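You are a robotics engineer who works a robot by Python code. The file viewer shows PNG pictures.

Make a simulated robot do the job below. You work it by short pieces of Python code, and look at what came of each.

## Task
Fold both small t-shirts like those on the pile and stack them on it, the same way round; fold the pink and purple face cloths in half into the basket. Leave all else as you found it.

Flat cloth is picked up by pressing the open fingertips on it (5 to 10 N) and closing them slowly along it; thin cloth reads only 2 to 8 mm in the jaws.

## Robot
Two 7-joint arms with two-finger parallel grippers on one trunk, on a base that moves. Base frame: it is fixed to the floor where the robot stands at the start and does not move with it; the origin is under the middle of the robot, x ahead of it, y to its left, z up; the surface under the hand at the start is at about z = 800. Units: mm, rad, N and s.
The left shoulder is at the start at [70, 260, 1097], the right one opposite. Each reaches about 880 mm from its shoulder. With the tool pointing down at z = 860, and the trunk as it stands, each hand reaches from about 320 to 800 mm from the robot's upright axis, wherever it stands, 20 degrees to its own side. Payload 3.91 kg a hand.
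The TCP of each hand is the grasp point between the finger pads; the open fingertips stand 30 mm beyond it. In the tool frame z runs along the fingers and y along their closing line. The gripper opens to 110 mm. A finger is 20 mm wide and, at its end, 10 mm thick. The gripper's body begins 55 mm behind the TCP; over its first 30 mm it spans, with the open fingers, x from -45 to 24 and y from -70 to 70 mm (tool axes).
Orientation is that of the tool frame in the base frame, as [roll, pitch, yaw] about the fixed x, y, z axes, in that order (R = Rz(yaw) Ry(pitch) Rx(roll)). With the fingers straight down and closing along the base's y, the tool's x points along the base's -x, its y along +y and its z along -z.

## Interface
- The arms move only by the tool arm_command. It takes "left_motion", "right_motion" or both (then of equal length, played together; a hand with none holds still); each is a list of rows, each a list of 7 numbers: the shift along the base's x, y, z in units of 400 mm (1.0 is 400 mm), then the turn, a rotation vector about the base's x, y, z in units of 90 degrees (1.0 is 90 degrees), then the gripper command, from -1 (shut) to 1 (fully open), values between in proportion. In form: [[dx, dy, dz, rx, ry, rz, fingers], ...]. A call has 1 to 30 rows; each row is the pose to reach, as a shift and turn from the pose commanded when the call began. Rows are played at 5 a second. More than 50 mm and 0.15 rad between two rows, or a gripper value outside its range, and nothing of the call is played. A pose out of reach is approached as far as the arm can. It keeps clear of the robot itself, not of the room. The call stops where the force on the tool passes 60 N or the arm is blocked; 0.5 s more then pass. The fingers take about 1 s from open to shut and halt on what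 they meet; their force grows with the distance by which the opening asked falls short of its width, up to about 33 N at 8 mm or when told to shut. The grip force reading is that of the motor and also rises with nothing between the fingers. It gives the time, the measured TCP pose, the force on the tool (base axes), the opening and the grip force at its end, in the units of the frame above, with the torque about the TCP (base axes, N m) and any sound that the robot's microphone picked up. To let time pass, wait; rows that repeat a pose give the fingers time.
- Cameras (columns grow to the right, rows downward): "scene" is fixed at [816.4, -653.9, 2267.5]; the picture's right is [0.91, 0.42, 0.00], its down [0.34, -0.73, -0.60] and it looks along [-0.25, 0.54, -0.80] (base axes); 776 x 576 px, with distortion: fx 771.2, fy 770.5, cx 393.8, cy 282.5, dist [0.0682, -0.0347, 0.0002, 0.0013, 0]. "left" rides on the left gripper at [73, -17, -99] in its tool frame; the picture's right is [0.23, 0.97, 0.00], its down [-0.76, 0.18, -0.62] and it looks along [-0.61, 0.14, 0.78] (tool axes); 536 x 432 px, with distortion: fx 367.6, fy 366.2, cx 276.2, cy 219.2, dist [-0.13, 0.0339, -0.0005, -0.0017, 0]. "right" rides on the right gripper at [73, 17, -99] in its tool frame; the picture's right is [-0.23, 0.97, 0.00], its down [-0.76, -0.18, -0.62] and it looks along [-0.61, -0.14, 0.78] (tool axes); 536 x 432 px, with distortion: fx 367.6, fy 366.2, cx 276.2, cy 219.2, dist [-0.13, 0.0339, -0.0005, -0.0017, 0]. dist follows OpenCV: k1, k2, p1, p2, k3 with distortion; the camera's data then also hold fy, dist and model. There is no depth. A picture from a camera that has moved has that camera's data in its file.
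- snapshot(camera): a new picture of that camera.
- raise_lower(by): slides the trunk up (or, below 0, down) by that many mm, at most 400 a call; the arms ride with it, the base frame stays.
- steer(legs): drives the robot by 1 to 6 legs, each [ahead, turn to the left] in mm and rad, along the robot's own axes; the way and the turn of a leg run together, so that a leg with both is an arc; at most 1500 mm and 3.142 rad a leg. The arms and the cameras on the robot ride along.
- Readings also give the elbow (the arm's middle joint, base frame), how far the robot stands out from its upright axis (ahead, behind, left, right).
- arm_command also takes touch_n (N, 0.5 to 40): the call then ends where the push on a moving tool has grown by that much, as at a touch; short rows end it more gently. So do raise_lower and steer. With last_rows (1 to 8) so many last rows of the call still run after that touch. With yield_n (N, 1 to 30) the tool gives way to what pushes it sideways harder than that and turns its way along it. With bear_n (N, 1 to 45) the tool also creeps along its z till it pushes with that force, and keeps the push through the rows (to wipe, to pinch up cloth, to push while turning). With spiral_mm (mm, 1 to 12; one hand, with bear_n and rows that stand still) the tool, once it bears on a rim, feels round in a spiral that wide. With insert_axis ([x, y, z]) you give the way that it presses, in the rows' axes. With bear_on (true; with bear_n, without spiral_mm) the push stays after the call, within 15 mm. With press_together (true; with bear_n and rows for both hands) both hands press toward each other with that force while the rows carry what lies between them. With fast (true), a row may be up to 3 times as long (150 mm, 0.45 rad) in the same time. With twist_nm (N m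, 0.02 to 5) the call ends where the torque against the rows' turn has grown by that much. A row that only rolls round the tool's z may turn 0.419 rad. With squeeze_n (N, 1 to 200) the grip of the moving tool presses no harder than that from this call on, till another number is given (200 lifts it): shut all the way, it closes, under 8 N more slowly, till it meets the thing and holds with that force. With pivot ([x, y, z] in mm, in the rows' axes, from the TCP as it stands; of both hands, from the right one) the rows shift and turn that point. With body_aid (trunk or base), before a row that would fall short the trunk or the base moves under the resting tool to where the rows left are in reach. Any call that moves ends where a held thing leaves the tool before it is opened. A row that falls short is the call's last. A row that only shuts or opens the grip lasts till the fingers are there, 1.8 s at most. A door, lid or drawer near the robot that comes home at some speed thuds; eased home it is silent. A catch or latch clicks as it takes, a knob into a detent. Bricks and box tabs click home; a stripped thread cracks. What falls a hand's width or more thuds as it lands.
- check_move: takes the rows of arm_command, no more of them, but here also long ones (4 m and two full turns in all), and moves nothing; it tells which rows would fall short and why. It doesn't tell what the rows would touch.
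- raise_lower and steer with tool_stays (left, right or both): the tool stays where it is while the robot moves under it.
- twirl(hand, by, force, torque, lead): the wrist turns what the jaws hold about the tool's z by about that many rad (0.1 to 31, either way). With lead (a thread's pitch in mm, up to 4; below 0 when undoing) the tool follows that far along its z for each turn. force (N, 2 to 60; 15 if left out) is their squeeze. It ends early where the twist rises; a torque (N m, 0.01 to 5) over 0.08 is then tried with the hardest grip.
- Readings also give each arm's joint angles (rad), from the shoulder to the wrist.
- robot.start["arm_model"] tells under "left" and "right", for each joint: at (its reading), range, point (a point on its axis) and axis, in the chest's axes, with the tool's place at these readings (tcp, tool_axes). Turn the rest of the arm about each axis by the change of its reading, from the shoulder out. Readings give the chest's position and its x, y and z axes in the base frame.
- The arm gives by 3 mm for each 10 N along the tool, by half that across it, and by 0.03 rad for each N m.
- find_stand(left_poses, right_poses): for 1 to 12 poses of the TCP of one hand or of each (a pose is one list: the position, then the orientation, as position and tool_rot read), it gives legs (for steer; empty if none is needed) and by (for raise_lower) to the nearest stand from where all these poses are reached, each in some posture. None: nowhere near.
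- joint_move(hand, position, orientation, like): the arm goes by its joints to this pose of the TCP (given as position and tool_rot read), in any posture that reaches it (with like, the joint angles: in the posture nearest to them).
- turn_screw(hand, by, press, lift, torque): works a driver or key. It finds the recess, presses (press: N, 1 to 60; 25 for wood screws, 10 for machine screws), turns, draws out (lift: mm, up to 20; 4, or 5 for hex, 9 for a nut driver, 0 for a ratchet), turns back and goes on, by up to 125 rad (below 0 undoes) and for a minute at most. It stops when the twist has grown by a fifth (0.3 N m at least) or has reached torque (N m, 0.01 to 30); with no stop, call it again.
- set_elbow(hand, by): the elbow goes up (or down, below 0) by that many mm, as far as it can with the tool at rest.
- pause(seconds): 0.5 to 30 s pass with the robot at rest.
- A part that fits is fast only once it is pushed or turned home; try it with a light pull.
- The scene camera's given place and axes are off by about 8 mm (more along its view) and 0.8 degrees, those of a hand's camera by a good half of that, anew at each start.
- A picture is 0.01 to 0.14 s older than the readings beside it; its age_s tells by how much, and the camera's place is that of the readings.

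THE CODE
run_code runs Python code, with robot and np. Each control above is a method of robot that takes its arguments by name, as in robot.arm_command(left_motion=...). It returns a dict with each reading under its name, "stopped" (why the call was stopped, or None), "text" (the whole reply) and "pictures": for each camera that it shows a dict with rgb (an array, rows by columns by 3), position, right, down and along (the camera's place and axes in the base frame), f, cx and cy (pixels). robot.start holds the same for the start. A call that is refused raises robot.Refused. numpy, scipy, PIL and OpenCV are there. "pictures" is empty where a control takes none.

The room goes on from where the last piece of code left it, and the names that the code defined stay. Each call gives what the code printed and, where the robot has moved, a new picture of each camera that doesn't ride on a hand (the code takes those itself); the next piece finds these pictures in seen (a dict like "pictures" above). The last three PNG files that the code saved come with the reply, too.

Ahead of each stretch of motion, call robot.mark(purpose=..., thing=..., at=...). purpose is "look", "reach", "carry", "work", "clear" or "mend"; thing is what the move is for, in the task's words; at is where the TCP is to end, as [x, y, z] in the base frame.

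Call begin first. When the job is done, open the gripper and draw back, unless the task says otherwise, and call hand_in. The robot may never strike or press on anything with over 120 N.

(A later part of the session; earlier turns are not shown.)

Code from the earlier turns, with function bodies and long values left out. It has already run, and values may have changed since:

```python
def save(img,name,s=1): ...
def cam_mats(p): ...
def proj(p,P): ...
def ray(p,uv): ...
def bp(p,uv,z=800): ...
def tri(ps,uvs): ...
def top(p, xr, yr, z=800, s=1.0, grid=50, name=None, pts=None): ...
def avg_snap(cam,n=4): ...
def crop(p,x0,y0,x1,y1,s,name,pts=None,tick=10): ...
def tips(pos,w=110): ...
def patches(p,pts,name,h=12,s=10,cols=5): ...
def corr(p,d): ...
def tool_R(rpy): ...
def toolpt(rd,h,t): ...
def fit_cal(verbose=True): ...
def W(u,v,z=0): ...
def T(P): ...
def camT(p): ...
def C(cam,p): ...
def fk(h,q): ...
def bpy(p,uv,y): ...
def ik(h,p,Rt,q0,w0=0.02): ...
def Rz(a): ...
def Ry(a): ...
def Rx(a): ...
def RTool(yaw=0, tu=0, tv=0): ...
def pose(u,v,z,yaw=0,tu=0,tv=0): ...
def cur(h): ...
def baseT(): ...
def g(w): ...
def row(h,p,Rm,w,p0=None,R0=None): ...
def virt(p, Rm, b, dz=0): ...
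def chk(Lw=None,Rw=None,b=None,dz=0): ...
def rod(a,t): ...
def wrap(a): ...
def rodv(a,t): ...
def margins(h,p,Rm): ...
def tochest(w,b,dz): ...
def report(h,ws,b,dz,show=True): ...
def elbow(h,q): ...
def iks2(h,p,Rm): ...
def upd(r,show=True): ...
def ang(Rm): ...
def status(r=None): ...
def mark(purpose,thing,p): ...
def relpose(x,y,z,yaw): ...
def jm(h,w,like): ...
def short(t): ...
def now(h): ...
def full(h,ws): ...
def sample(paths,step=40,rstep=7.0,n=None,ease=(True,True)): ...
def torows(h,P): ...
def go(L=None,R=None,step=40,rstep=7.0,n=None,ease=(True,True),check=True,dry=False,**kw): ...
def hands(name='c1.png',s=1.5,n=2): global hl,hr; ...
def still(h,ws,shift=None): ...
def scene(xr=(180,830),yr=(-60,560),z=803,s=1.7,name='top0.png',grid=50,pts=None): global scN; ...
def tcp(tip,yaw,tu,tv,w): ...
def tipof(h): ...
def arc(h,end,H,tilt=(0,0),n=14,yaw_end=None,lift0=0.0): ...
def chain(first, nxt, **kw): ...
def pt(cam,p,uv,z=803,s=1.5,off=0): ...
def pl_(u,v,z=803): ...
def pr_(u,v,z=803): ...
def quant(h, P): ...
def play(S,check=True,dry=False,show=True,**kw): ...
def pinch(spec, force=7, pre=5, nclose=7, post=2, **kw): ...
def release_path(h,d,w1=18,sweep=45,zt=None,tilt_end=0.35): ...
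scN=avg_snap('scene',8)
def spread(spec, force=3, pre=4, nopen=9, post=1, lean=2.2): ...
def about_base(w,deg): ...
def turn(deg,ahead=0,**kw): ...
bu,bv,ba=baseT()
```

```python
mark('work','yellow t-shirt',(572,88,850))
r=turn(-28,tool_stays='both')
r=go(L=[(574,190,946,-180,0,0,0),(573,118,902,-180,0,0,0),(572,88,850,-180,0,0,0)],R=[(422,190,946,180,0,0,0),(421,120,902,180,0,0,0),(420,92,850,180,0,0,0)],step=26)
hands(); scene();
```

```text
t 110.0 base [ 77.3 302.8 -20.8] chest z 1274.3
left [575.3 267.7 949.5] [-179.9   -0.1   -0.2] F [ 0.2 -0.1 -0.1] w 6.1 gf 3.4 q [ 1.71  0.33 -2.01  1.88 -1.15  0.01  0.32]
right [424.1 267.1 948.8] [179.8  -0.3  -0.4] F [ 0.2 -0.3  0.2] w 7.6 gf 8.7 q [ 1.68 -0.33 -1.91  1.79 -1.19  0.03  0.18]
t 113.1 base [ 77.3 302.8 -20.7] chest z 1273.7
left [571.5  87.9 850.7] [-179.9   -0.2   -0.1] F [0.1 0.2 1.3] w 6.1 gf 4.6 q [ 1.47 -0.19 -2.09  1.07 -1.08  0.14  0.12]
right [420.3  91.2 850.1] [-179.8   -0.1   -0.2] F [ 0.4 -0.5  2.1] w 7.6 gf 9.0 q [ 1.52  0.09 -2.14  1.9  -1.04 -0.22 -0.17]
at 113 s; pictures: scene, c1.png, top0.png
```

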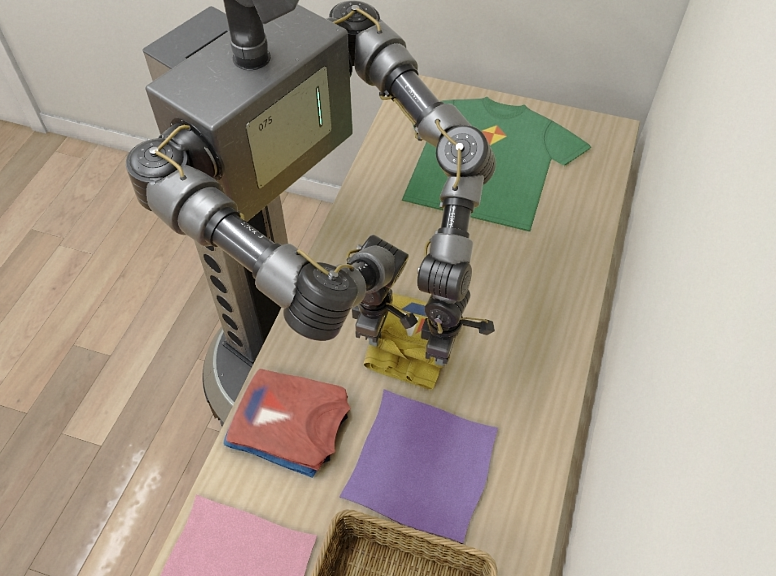

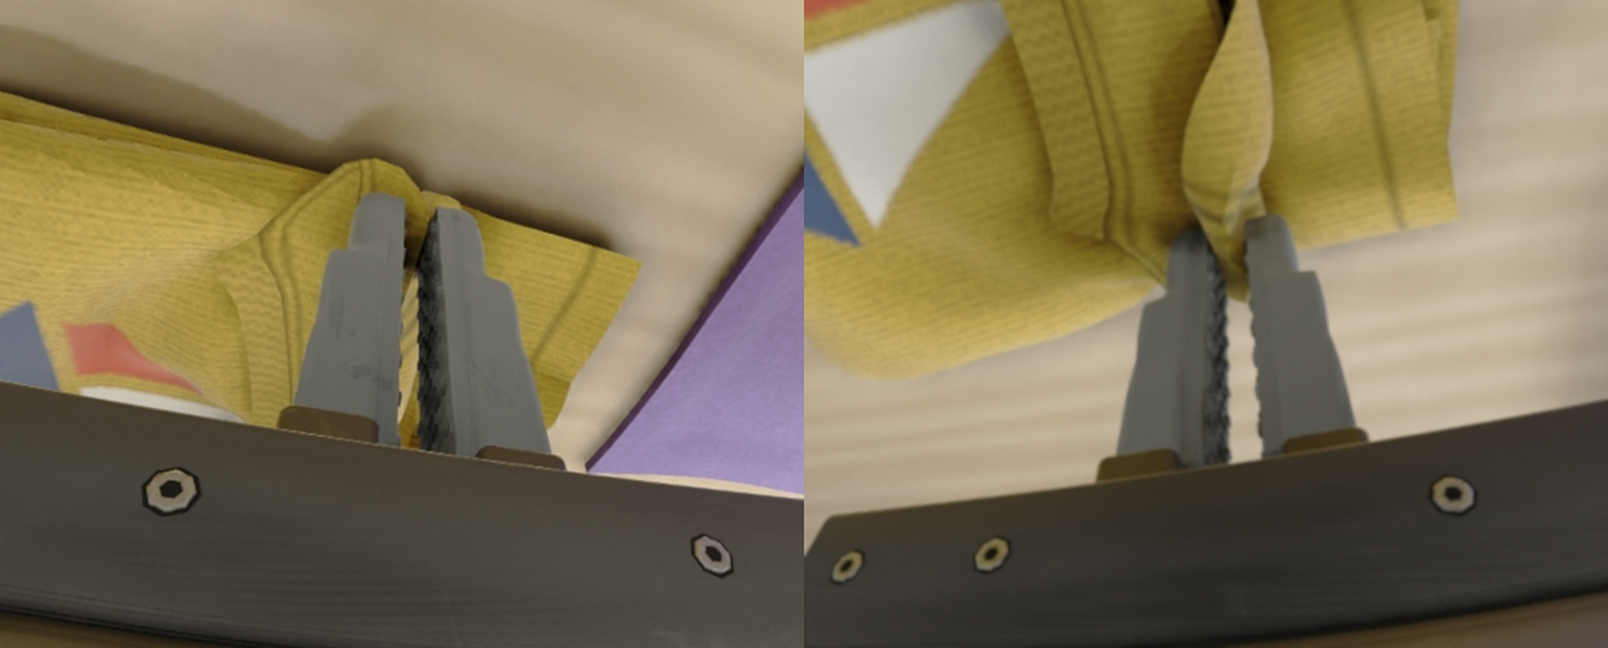

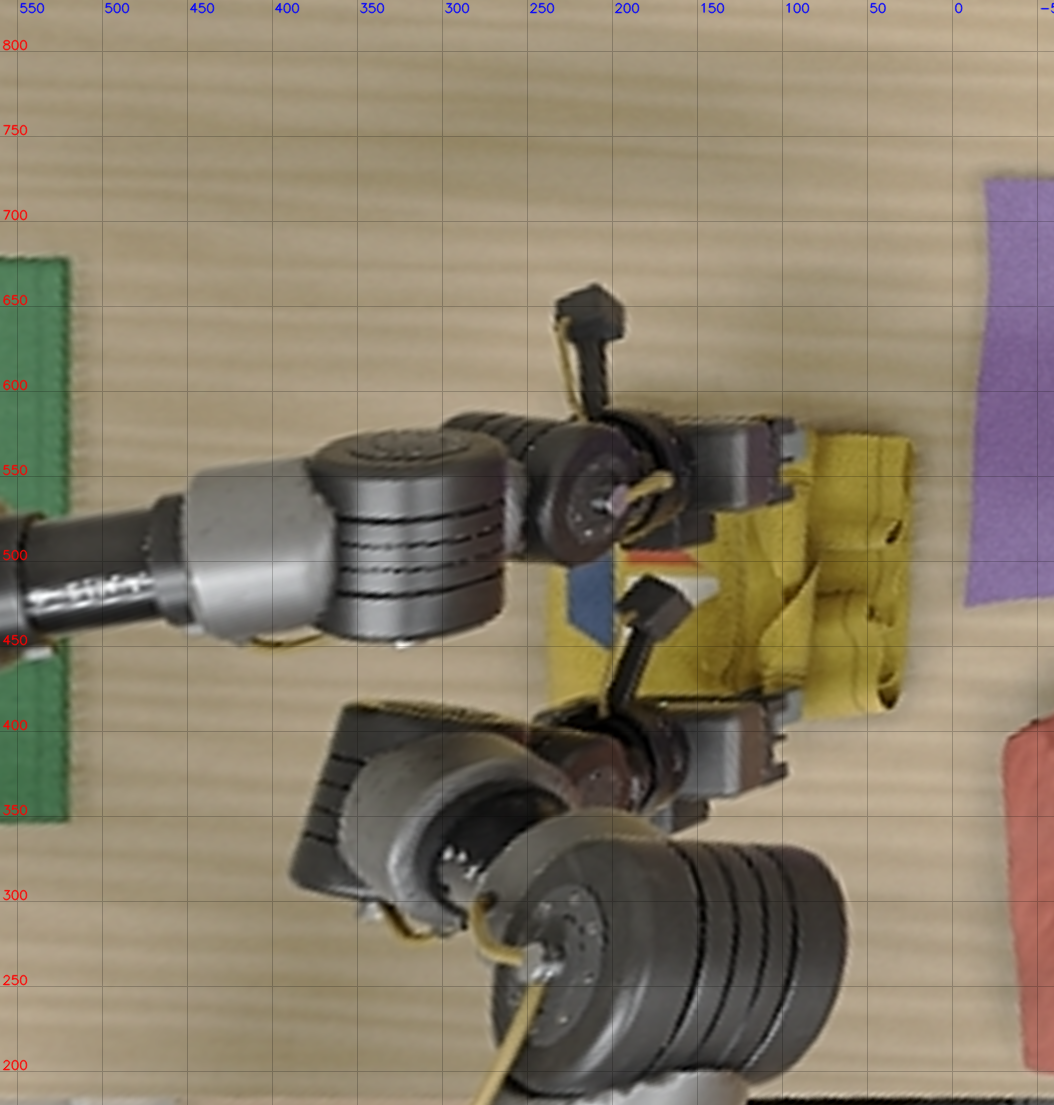

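```python
a=now('left');b=now('right')
F={'left':np.array([np.r_[a[:2],a[2]+3,a[3],0,0,22],np.r_[a[0],a[1]-2,a[2]+5,a[3],0,0,22],np.r_[a[0],a[1]-4,a[2]+15,a[3],0,0,22]]),
   'right':np.array([np.r_[b[:2],b[2]+3,b[3],0,0,22],np.r_[b[0],b[1]-2,b[2]+5,b[3],0,0,22],np.r_[b[0],b[1]-4,b[2]+15,b[3],0,0,22]])}
S=chain(F,{'left':[(572,92,897,-180,0,0,22),(570,150,910,-180,0,0,22)],'right':[(421,95,897,180,0,0,22),(422,150,910,180,0,0,22)]},step=30)
mark('clear','yellow t-shirt',S['left'][-1])
r=play(S); hands(); scene(); crop(scN,345,280,475,400,7,'c2.png');
```

```text
t 115.1 base [ 77.3 302.8 -20.7] chest z 1273.7
left [570.6 150.1 909.3] [-179.9    0.4   -0.1] F [ 0.2  0.1 -0.3] w 22.3 gf 0.1 q [ 1.6   0.01 -2.01  1.47 -1.14  0.06  0.26]
right [421.8 150.9 910.1] [179.7   0.3   0.3] F [ 0.1 -0.3  0.2] w 21.6 gf 0.2 q [ 1.62 -0.04 -2.02  1.96 -1.13 -0.13  0.03]
at 115 s; pictures: scene, c1.png, top0.png, c2.png
```

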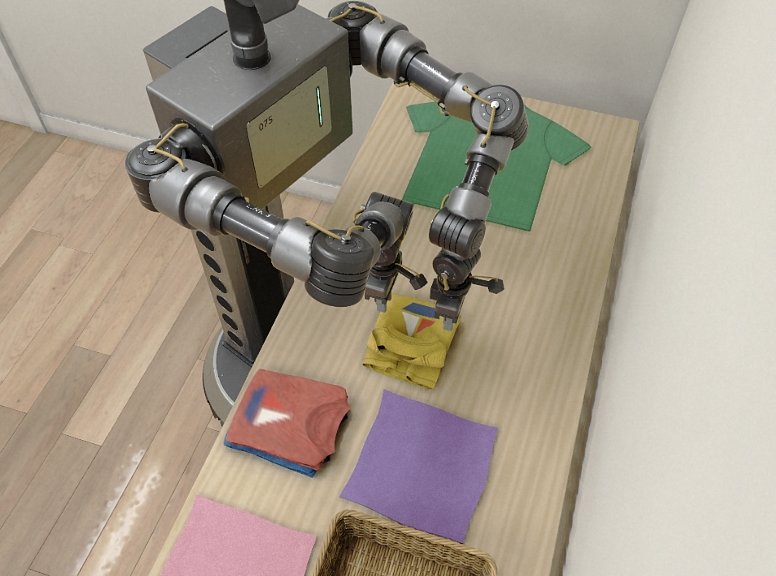

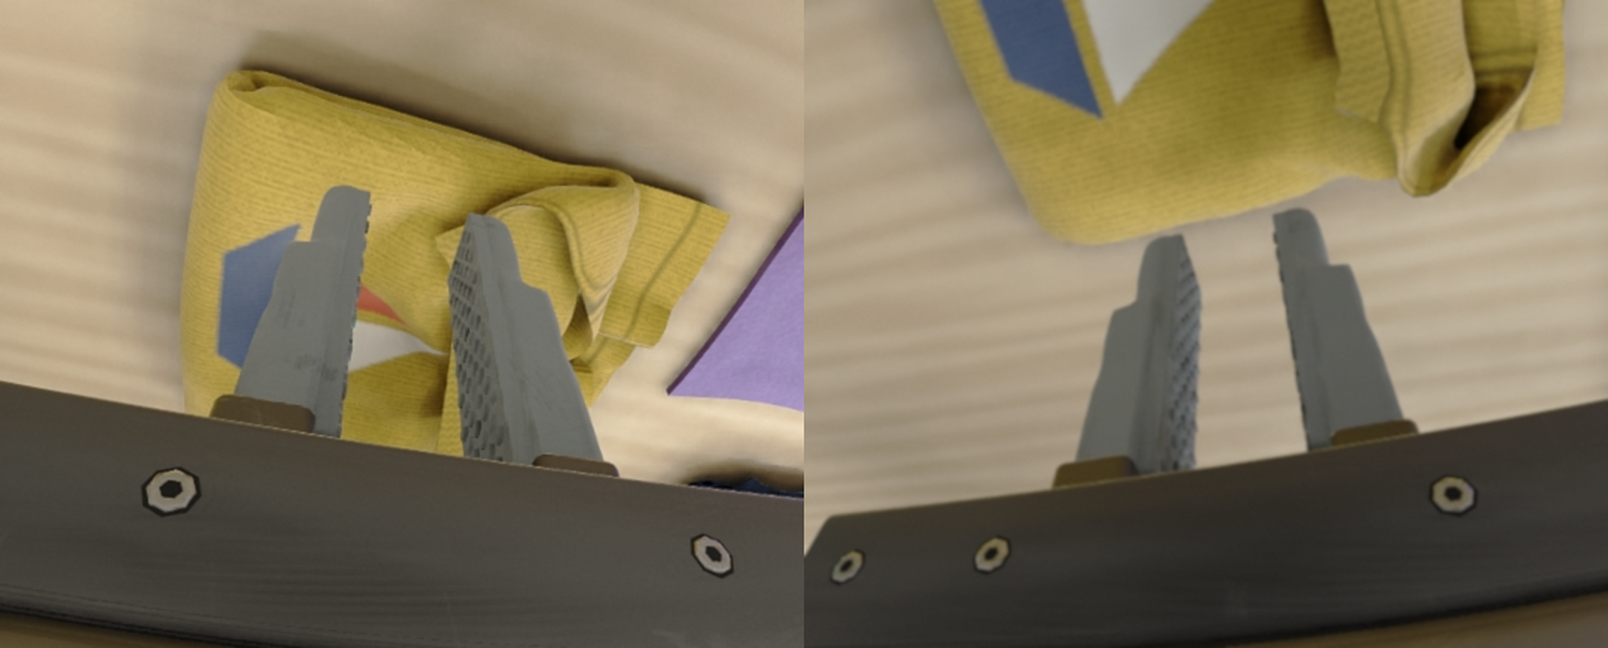

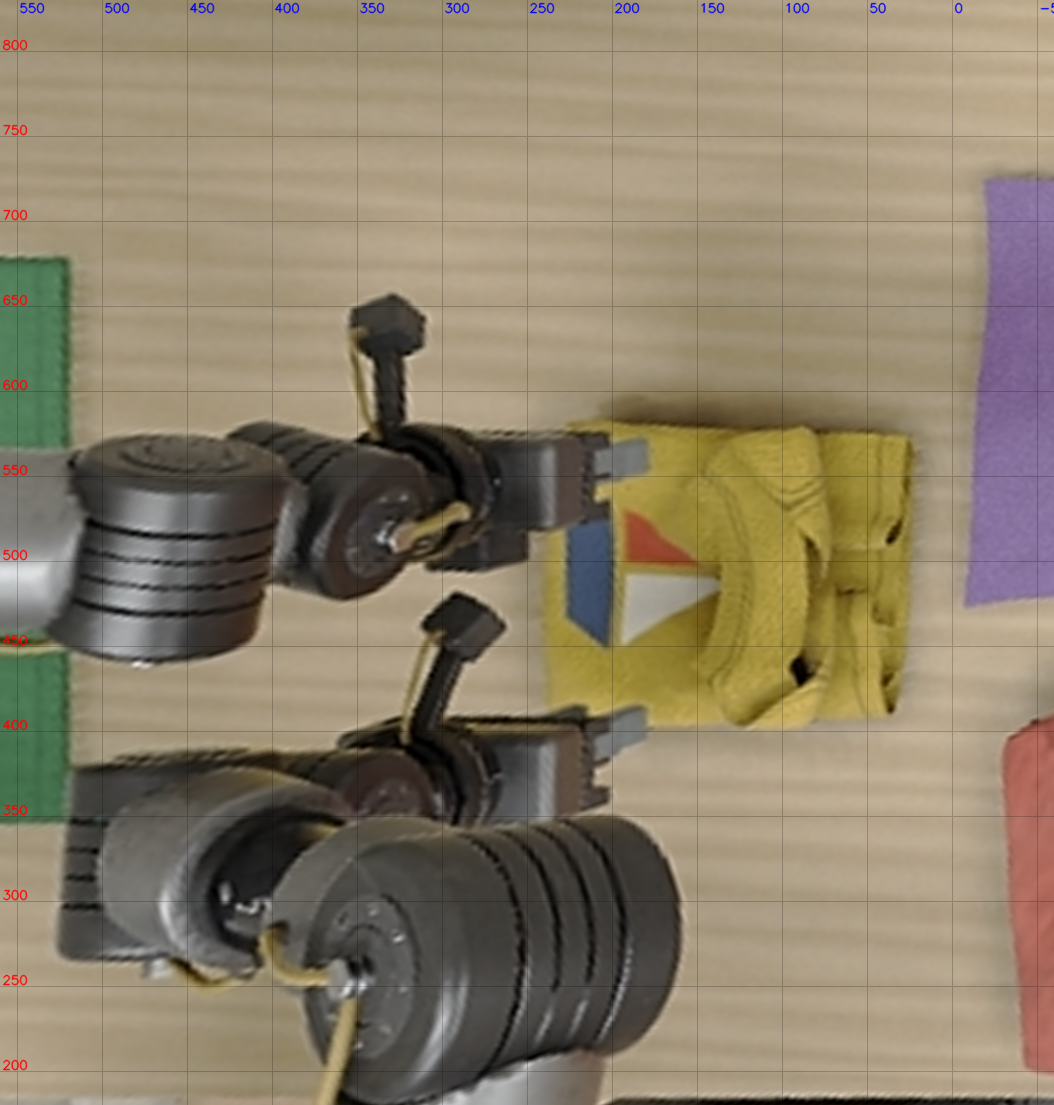

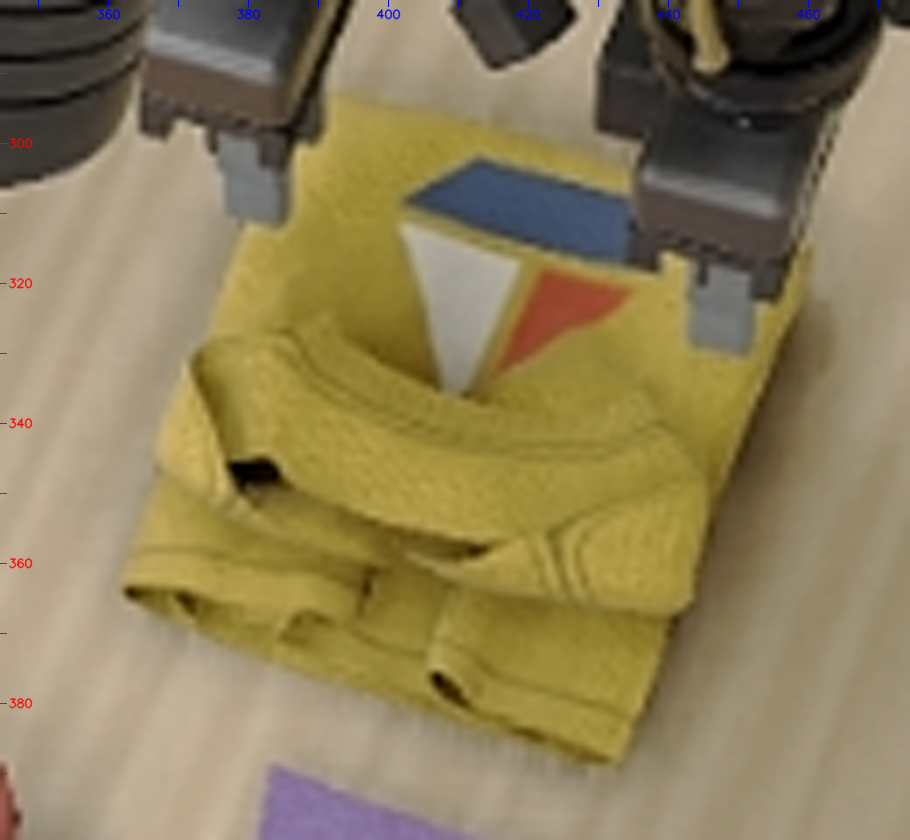

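```python
mark('work','yellow t-shirt',(562,142,853))
r=go(L=[(562,143,853,-180,0,-2,0)],R=[(424,143,853,180,0,-2,0)],step=22)
hands(name='c2.png')
mark('work','yellow t-shirt',(562,90,843))
r=spread({'left':((0,0),(0,-1),104),'right':((0,0),(0,-1),104)},force=3.5,pre=6,nopen=12,lean=1.8)
hands()
```

```text
t 116.6 base [ 77.3 302.8 -20.7] chest z 1275.1
left [562.3 142.8 853.1] [-179.9    0.    -1.7] F [ 0.3 -0.  -0.2] w 0.0 gf 23.0 q [ 1.49 -0.01 -2.05  1.39 -1.06 -0.    0.21]
right [424.2 142.3 852.5] [-180.    -0.1   -2. ] F [-0.1 -0.1  0.3] w 0.0 gf 23.2 q [ 1.51 -0.07 -2.12  1.84 -1.09 -0.2  -0.06]
t 125.5 base [ 77.3 302.8 -20.7] chest z 1275.1
left [561.7  90.5 846.7] [179.8  -0.2  -1.7] F [0.4 0.2 0.3] w 104.4 gf 0.0 q [ 1.45 -0.16 -2.06  1.14 -1.06  0.08  0.14]
right [424.2  90.4 847.8] [-179.9   -0.1   -1.8] F [-0.3 -0.1  0.2] w 104.4 gf 0.0 q [ 1.52  0.06 -2.15  1.87 -1.05 -0.22 -0.16]
at 126 s; pictures: scene, c2.png, c1.png
```

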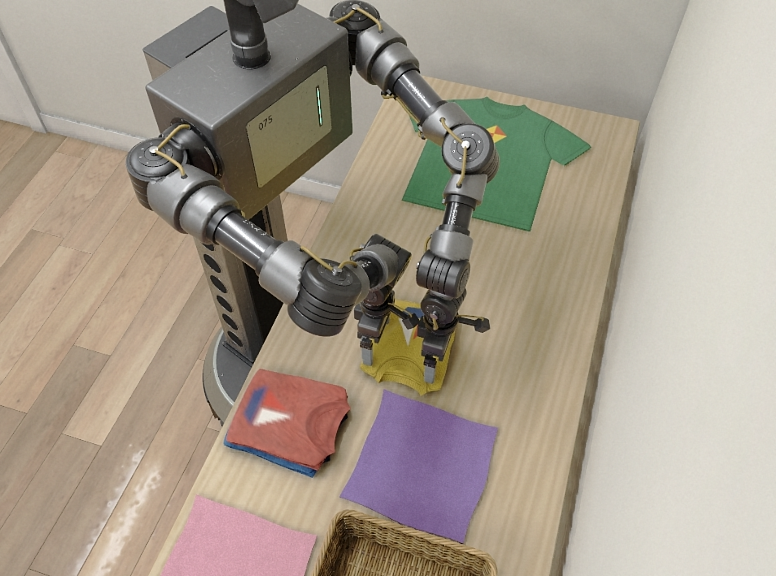

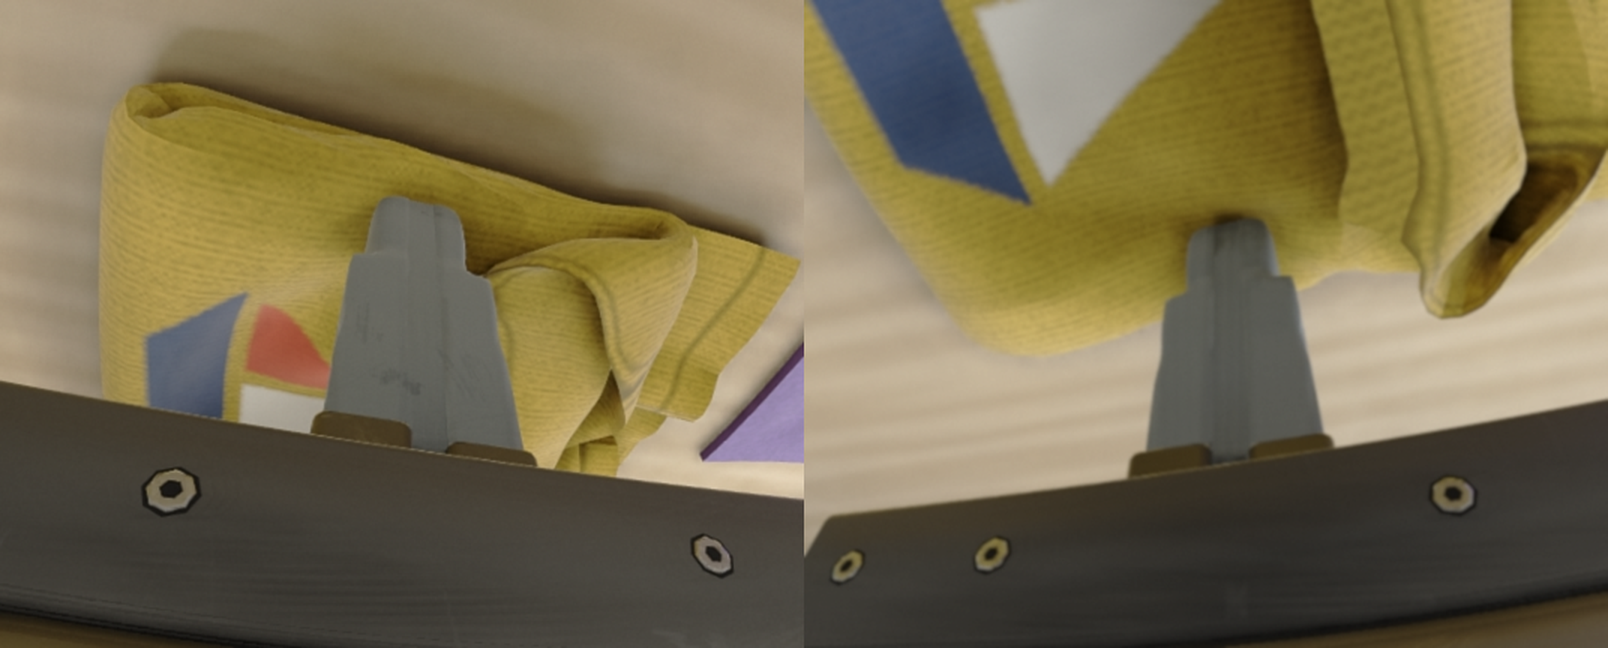

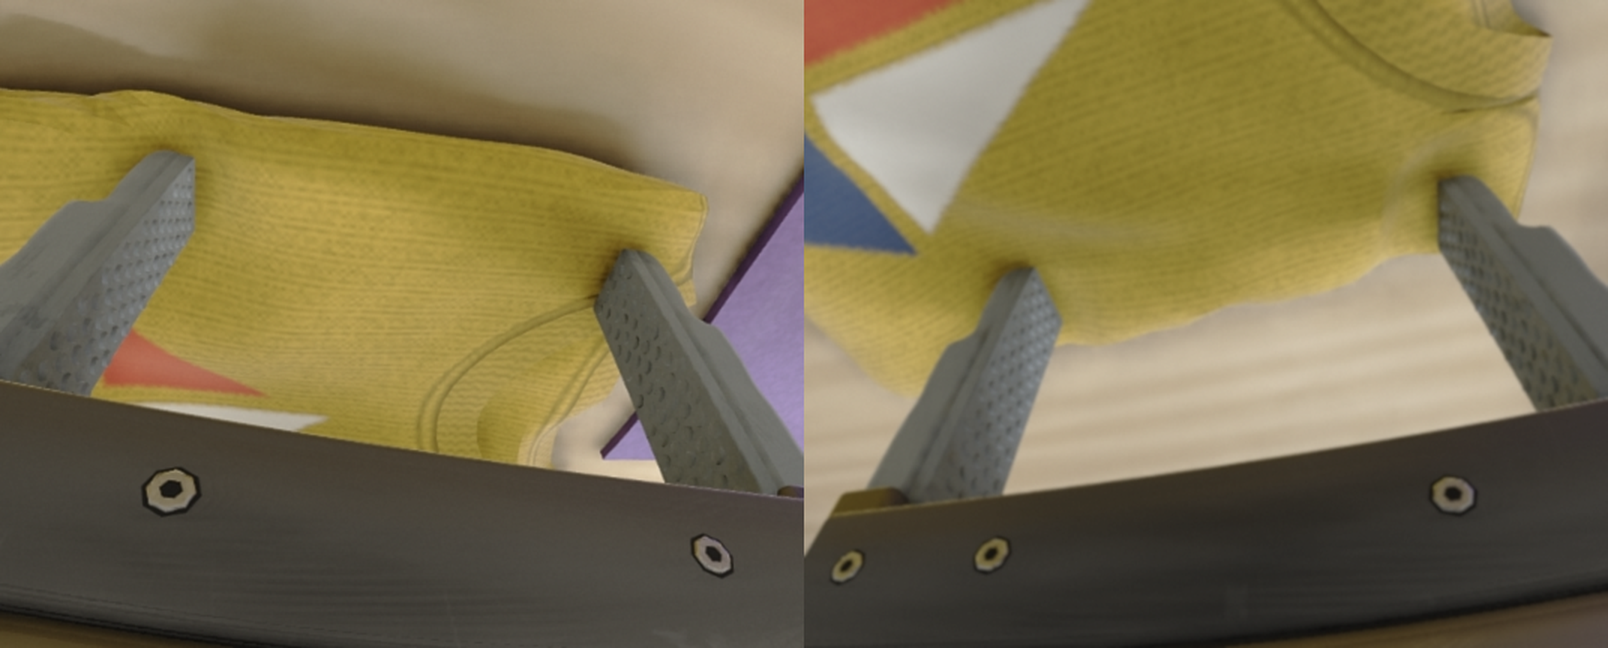

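```python
mark('reach','yellow t-shirt',(566,195,900))
r=go(L=[(562,91,878,-180,0,0,104),(564,140,903,-180,0,0,80),(566,196,900,-180,0,0,46)],R=[(424,91,878,180,0,0,104),(422,140,903,180,0,0,80),(420,196,900,180,0,0,46)],step=32)
hands(); scene(); crop(scN,345,280,475,405,7,'c2.png');
```

```text
t 127.4 base [ 77.3 302.8 -20.7] chest z 1276.6
left [565.6 196.3 900.3] [-179.7    0.1   -0.1] F [ 0.6 -0.2 -0.3] w 46.1 gf 0.1 q [ 1.56  0.14 -1.98  1.62 -1.16 -0.03  0.28]
right [419.7 195.6 900. ] [-180.     0.1   -0.2] F [-0.  -0.1  0. ] w 46.4 gf 0.0 q [ 1.59 -0.16 -2.02  1.88 -1.14 -0.12  0.08]
at 127 s; pictures: scene, c1.png, top0.png, c2.png
```

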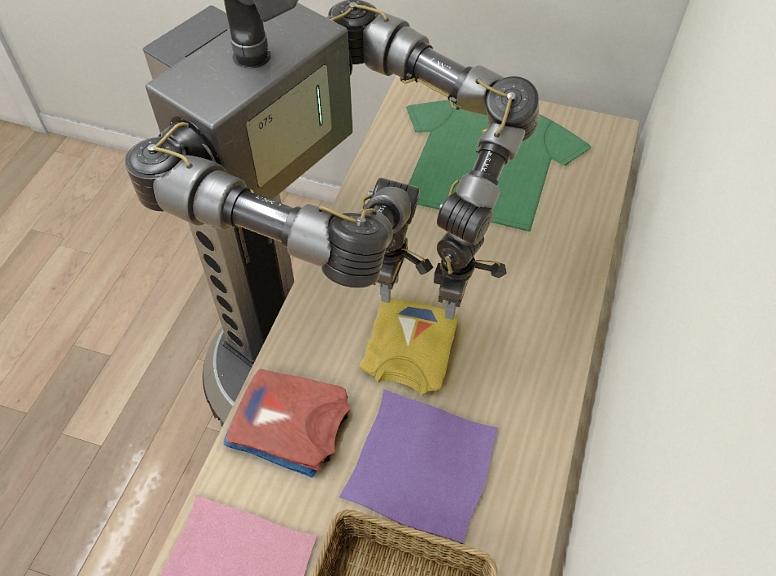

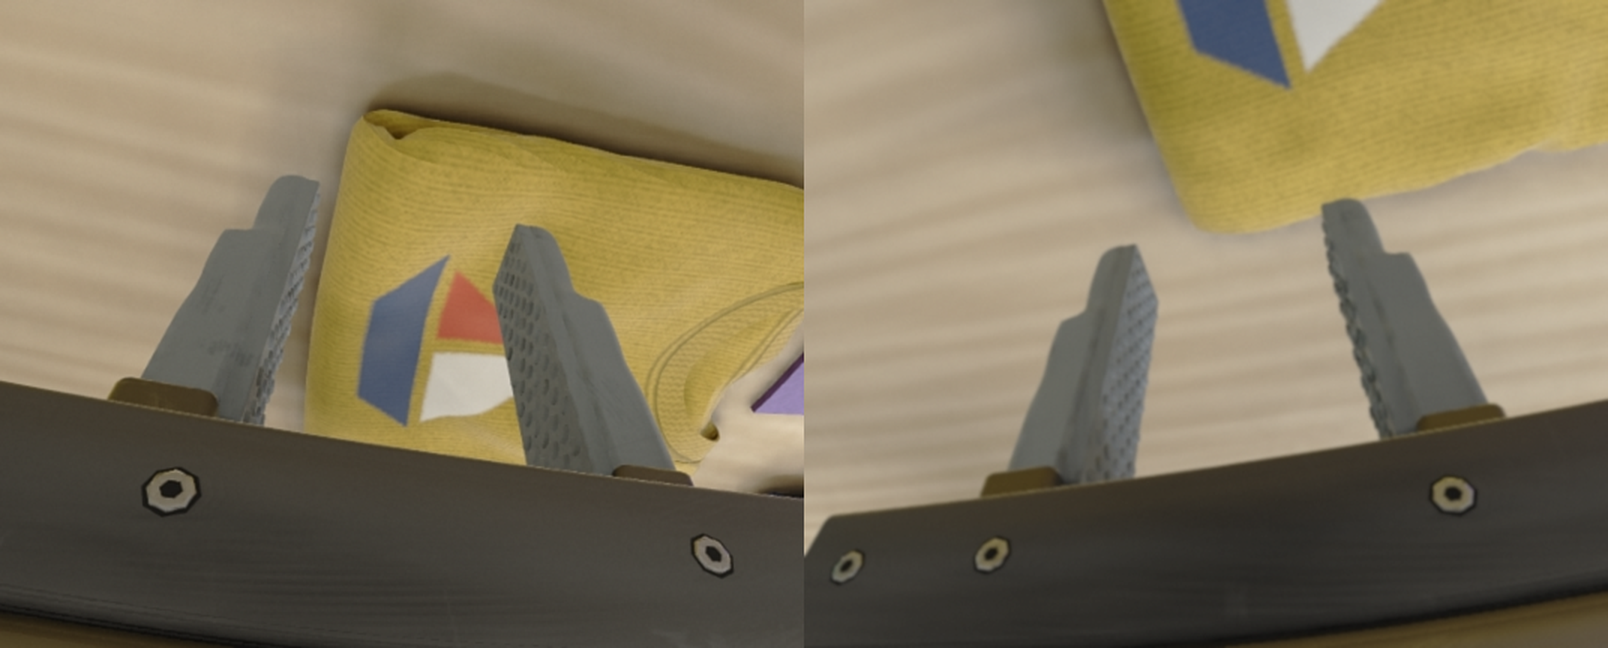

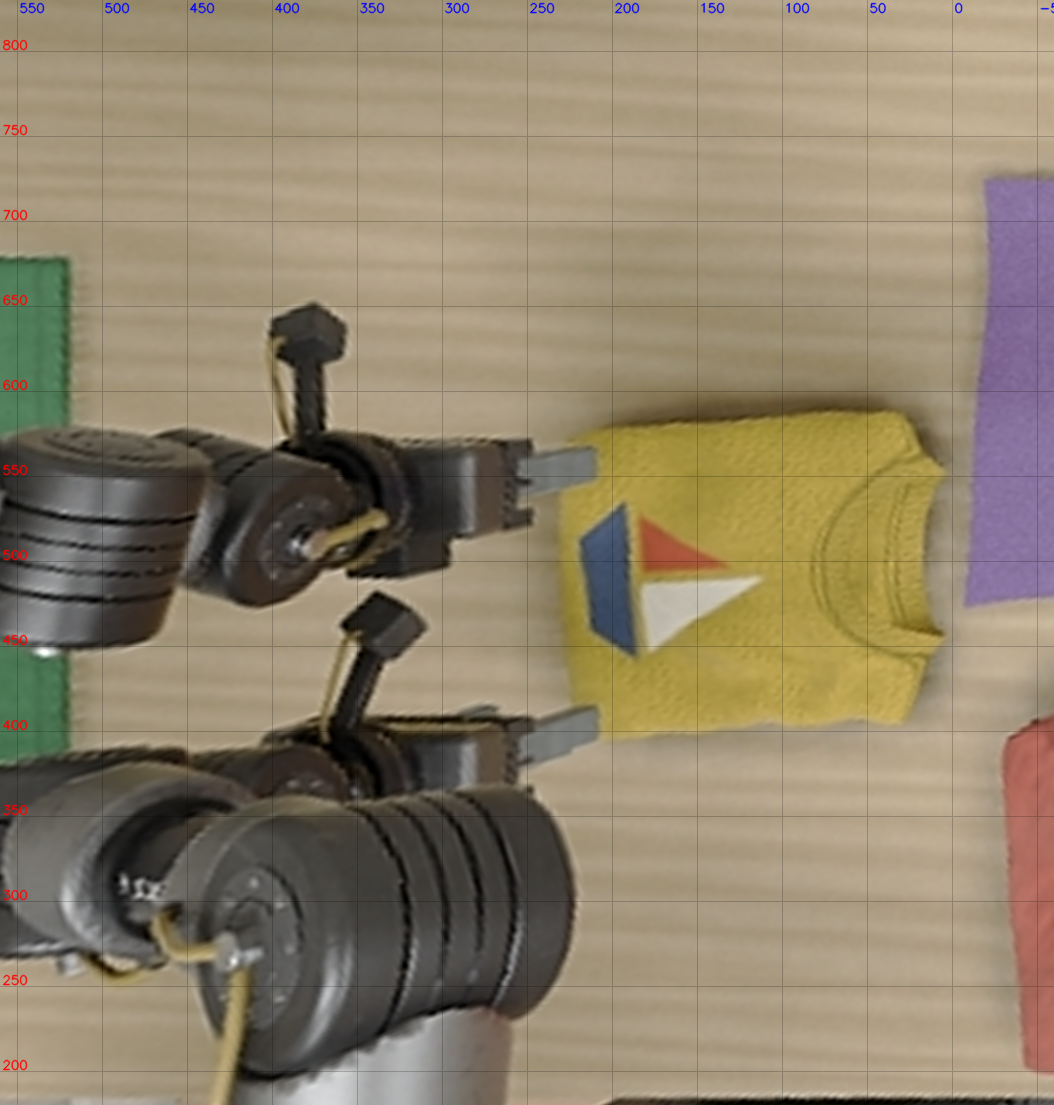

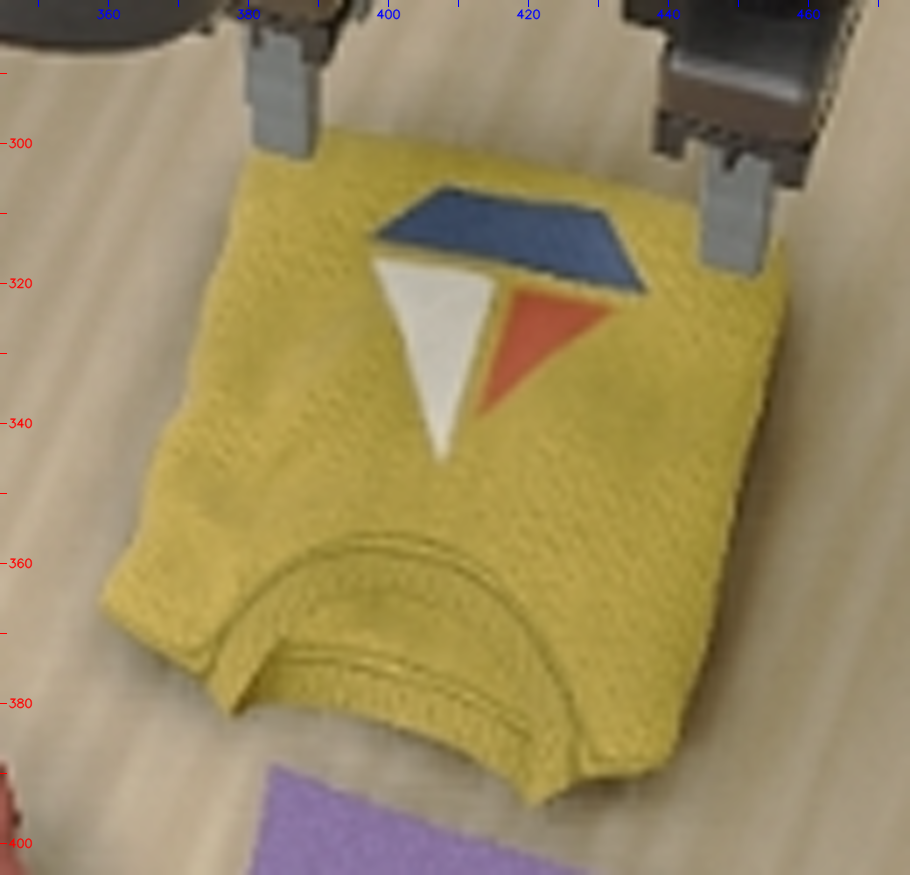

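```python
print('hull corner',tri([C('scene',scN),C('left',hl)],[(436.7,321.3),(299,170.3)]).round(1),tri([C('scene',scN),C('right',hr)],[(397.7,313.3),(324.7,58.7)]).round(1))
print('edge',pl_(343,165,815),pl_(312,300,815),pr_(1180,190,815),pr_(1130,70,815),'sides',pl_(500,135,820),pr_(1330,218,815))
bu,bv,ba=baseT()
def pair(u,v,z,a,half=74,w=0,tu=0):
    d=np.array([np.cos(np.radians(a)),np.sin(np.radians(a))])*half
    return (u+d[0],v+d[1],z,-180+a,tu,0,w),(u-d[0],v-d[1],z,180+a,tu,0,w)
for hd in(-48,-54,-60):
    dl=hd-ba
    pre=pair(470,-138,1045,90); 
    pl0=about_base(pre[0],-dl);pr0=about_base(pre[1],-dl)
    mid=[pair(488,170,900,0),pair(495,130,1040,0),pair(530,120,1045,45),pair(570,140,1045,90)]
    print(hd,np.round(pl0[:4]),np.round(pr0[:4]),short(chk([m[0] for m in mid]+[pl0],[m[1] for m in mid]+[pr0])))
    path=[pre,pair(440,-138,1015,90),pair(340,-138,940,90),pair(256,-138,868,90),pair(236,-138,868,90),pair(236,-138,950,90)]
    def inb(w): return about_base(w,-dl)
    print('   ',short(chk([m[0] for m in mid]+[inb(p[0]) for p in path],[m[1] for m in mid]+[inb(p[1]) for p in path])))
```

```text
hull corner [538.4 176.3 828.1] [447.7 172.8 824.5]
edge [558.2 216.9 815. ] [500.4 220.1 815. ] [419.3 216.1 815. ] [462.4 220.2 815. ] sides [581.6 170.3 820. ] [396.1 165.8 815. ]
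-48 [ 594.  157. 1045.  -63.] [ 662.   25. 1045.  297.] every row is in reach
    every row is in reach
-54 [ 607.  212. 1045.  -57.] [ 688.   88. 1045.  303.] every row is in reach
    every row is in reach
-60 [ 613.  268. 1045.  -51.] [ 707.  153. 1045.  309.] R[5] joint 2 at its end (1 is at  37.0 mm and 0.157 rad
    R[5, 6] joint 2 at its end (1 is at  37.0 mm and 0.157 rad
at 127 s; pictures: scene
```

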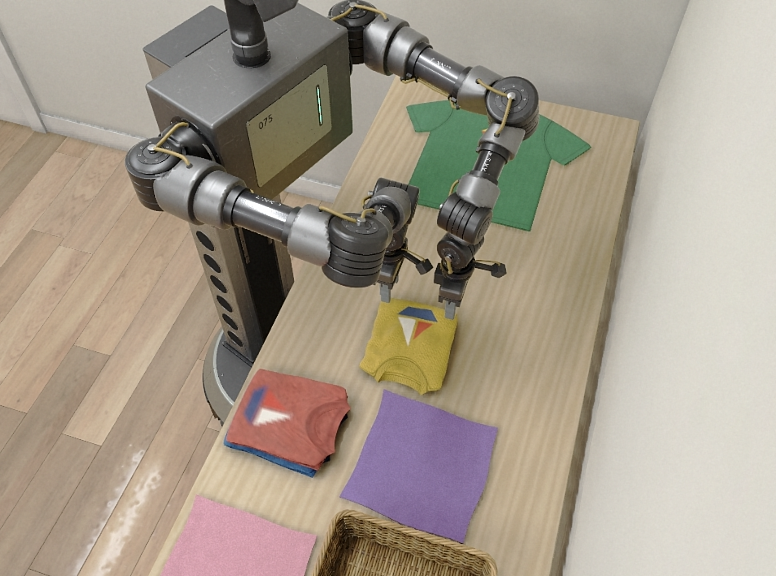

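```python
mark('reach','yellow t-shirt',(563,182,848))
r=go(L=[(563,182,848,-180,0,0,46)],R=[(415,181,848,180,0,0,46)],step=22)
hands(name='c2.png')
mark('work','yellow t-shirt',(563,165,840))
r=pinch({'left':((0,-1),0.8,(0,0)),'right':((0,-1),0.8,(0,0))},force=8,pre=7,nclose=7,post=2)
hands()
```

```text
t 128.9 base [ 77.3 302.8 -20.7] chest z 1273.5
left [563.2 181.7 848.2] [179.8  -0.   -0.1] F [0.5 0.3 0.6] w 46.1 gf 0.1 q [ 1.48  0.07 -2.05  1.49 -1.08 -0.05  0.22]
right [414.7 181.6 848.5] [-179.9   -0.1    0.3] F [-0.1  0.1  0.5] w 46.4 gf 0.0 q [ 1.49 -0.13 -2.1   1.83 -1.08 -0.21 -0.  ]
t 132.7 base [ 77.3 302.8 -20.7] chest z 1273.6
left [563.  165.7 839.2] [179.9  -0.2   0. ] F [-0.3  2.6  7.7] w 7.6 gf 31.9 q [ 1.46  0.02 -2.05  1.4  -1.08 -0.03  0.19]
right [414.8 166.3 839. ] [-179.8   -0.     0.3] F [0.7 2.2 7.5] w 7.6 gf 27.8 q [ 1.47 -0.09 -2.12  1.83 -1.06 -0.23 -0.05]
at 133 s; pictures: scene, c2.png, c1.png
```

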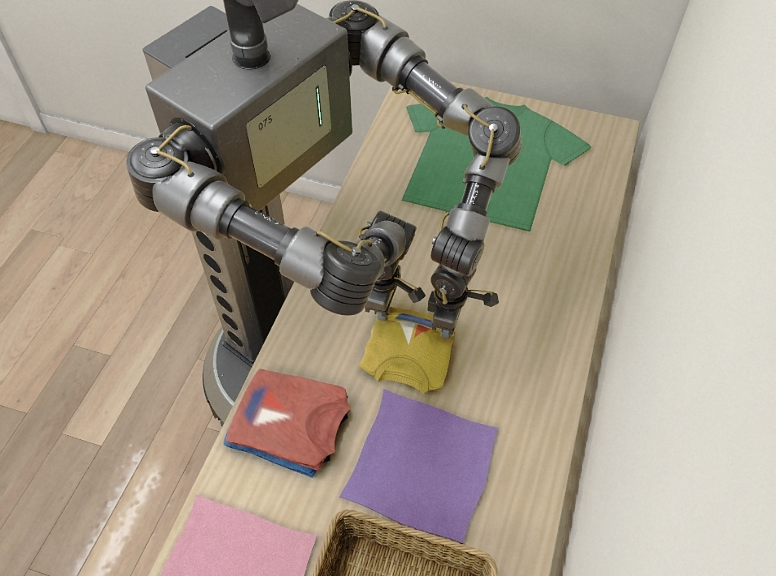

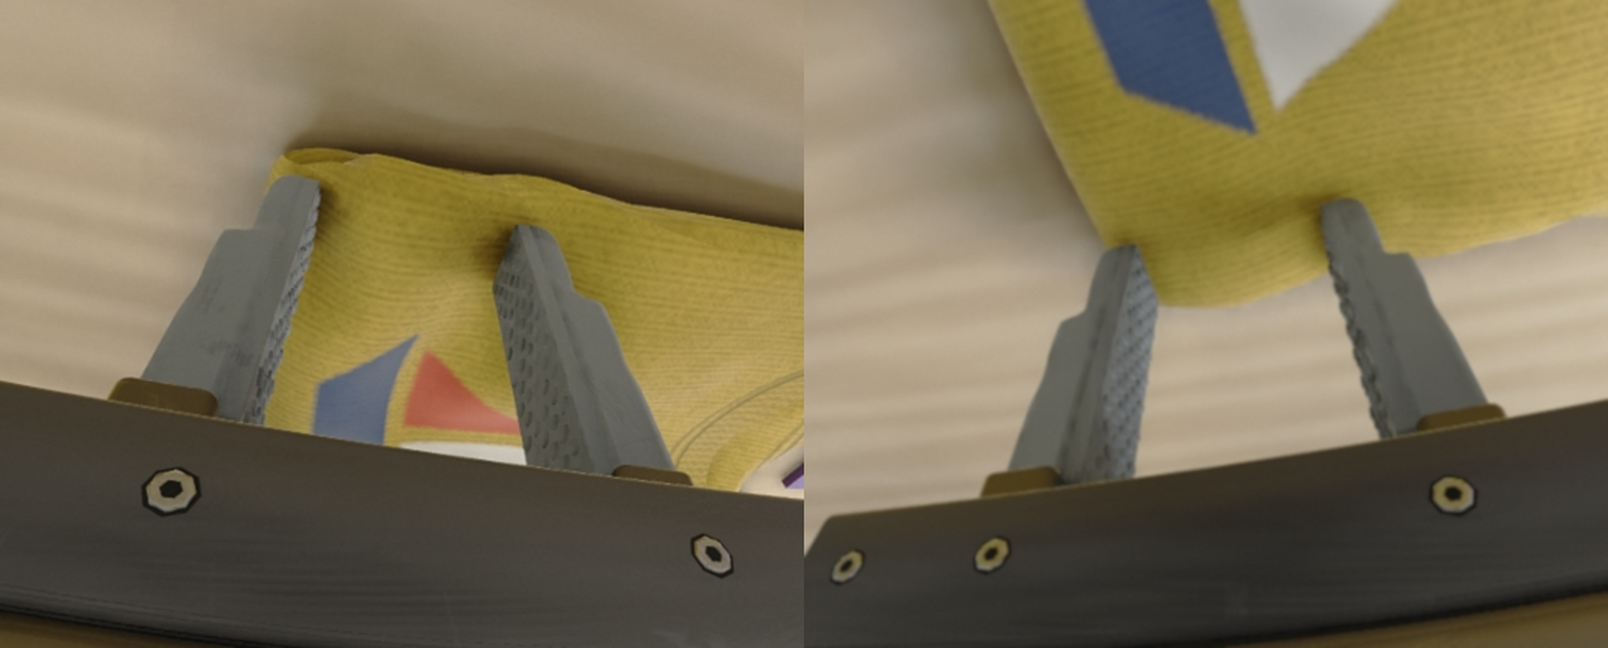

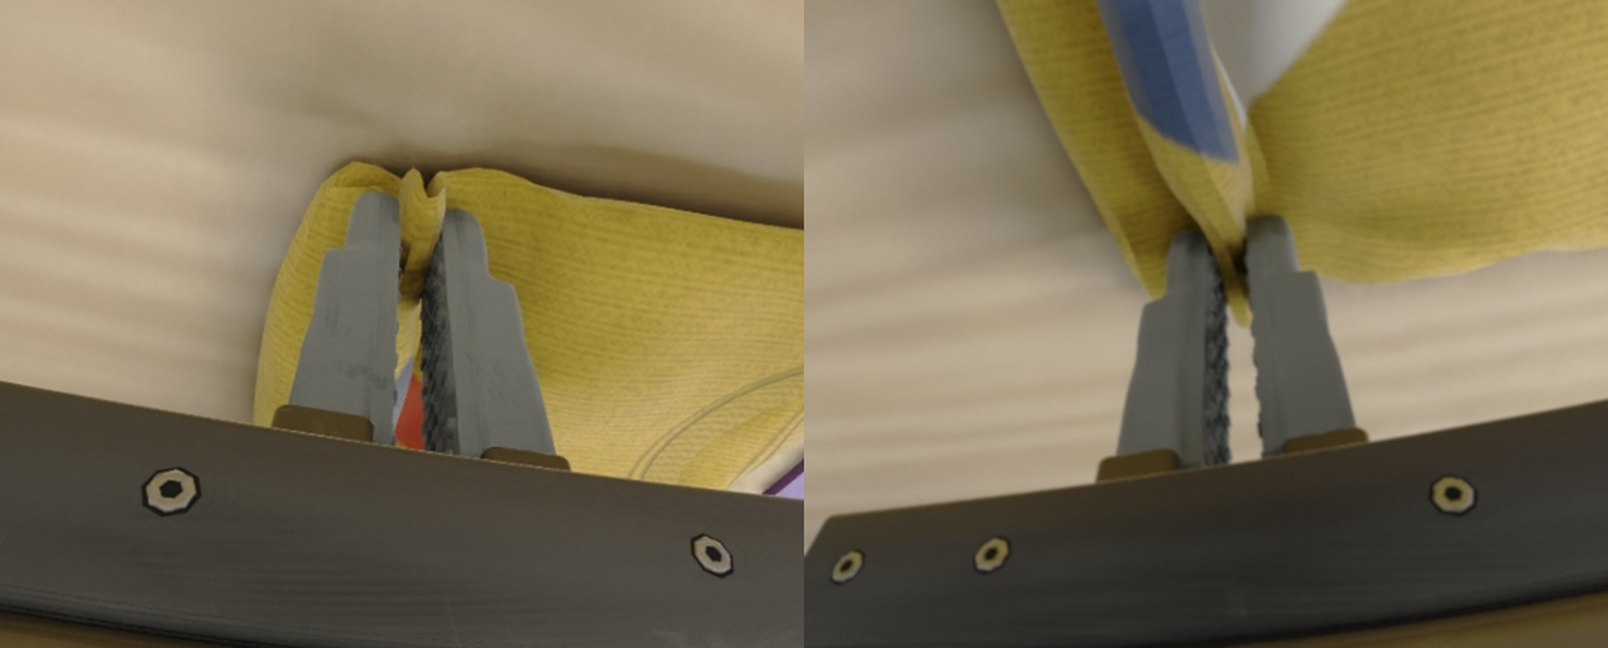

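```python
scN=avg_snap('scene',6); a=crop(scN,345,280,475,405,5,None)
mark('carry','yellow t-shirt',(563,140,935))
r=go(L=[(563,163,870,-180,0,0,0),(563,135,935,-180,0,0,0)],R=[(415,163,870,180,0,0,0),(415,135,935,180,0,0,0)],step=24)
hands(); scN=avg_snap('scene',6); b=crop(scN,345,280,475,405,5,None); save(np.hstack([a,b]),'c2.png')
```

```text
t 134.6 base [ 77.3 302.8 -20.7] chest z 1273.5
left [563.7 134.5 932.1] [-180.    -0.2   -0.1] F [-0.1  0.2 -0.6] w 7.6 gf 30.4 q [ 1.61 -0.01 -1.94  1.45 -1.21  0.09  0.26]
right [415.1 133.2 932. ] [179.8   0.1  -0.3] F [ 0.2  0.1 -0.5] w 7.6 gf 28.1 q [ 1.66  0.01 -1.99  2.04 -1.16 -0.1   0.06]
at 135 s; pictures: scene, c1.png, c2.png
```

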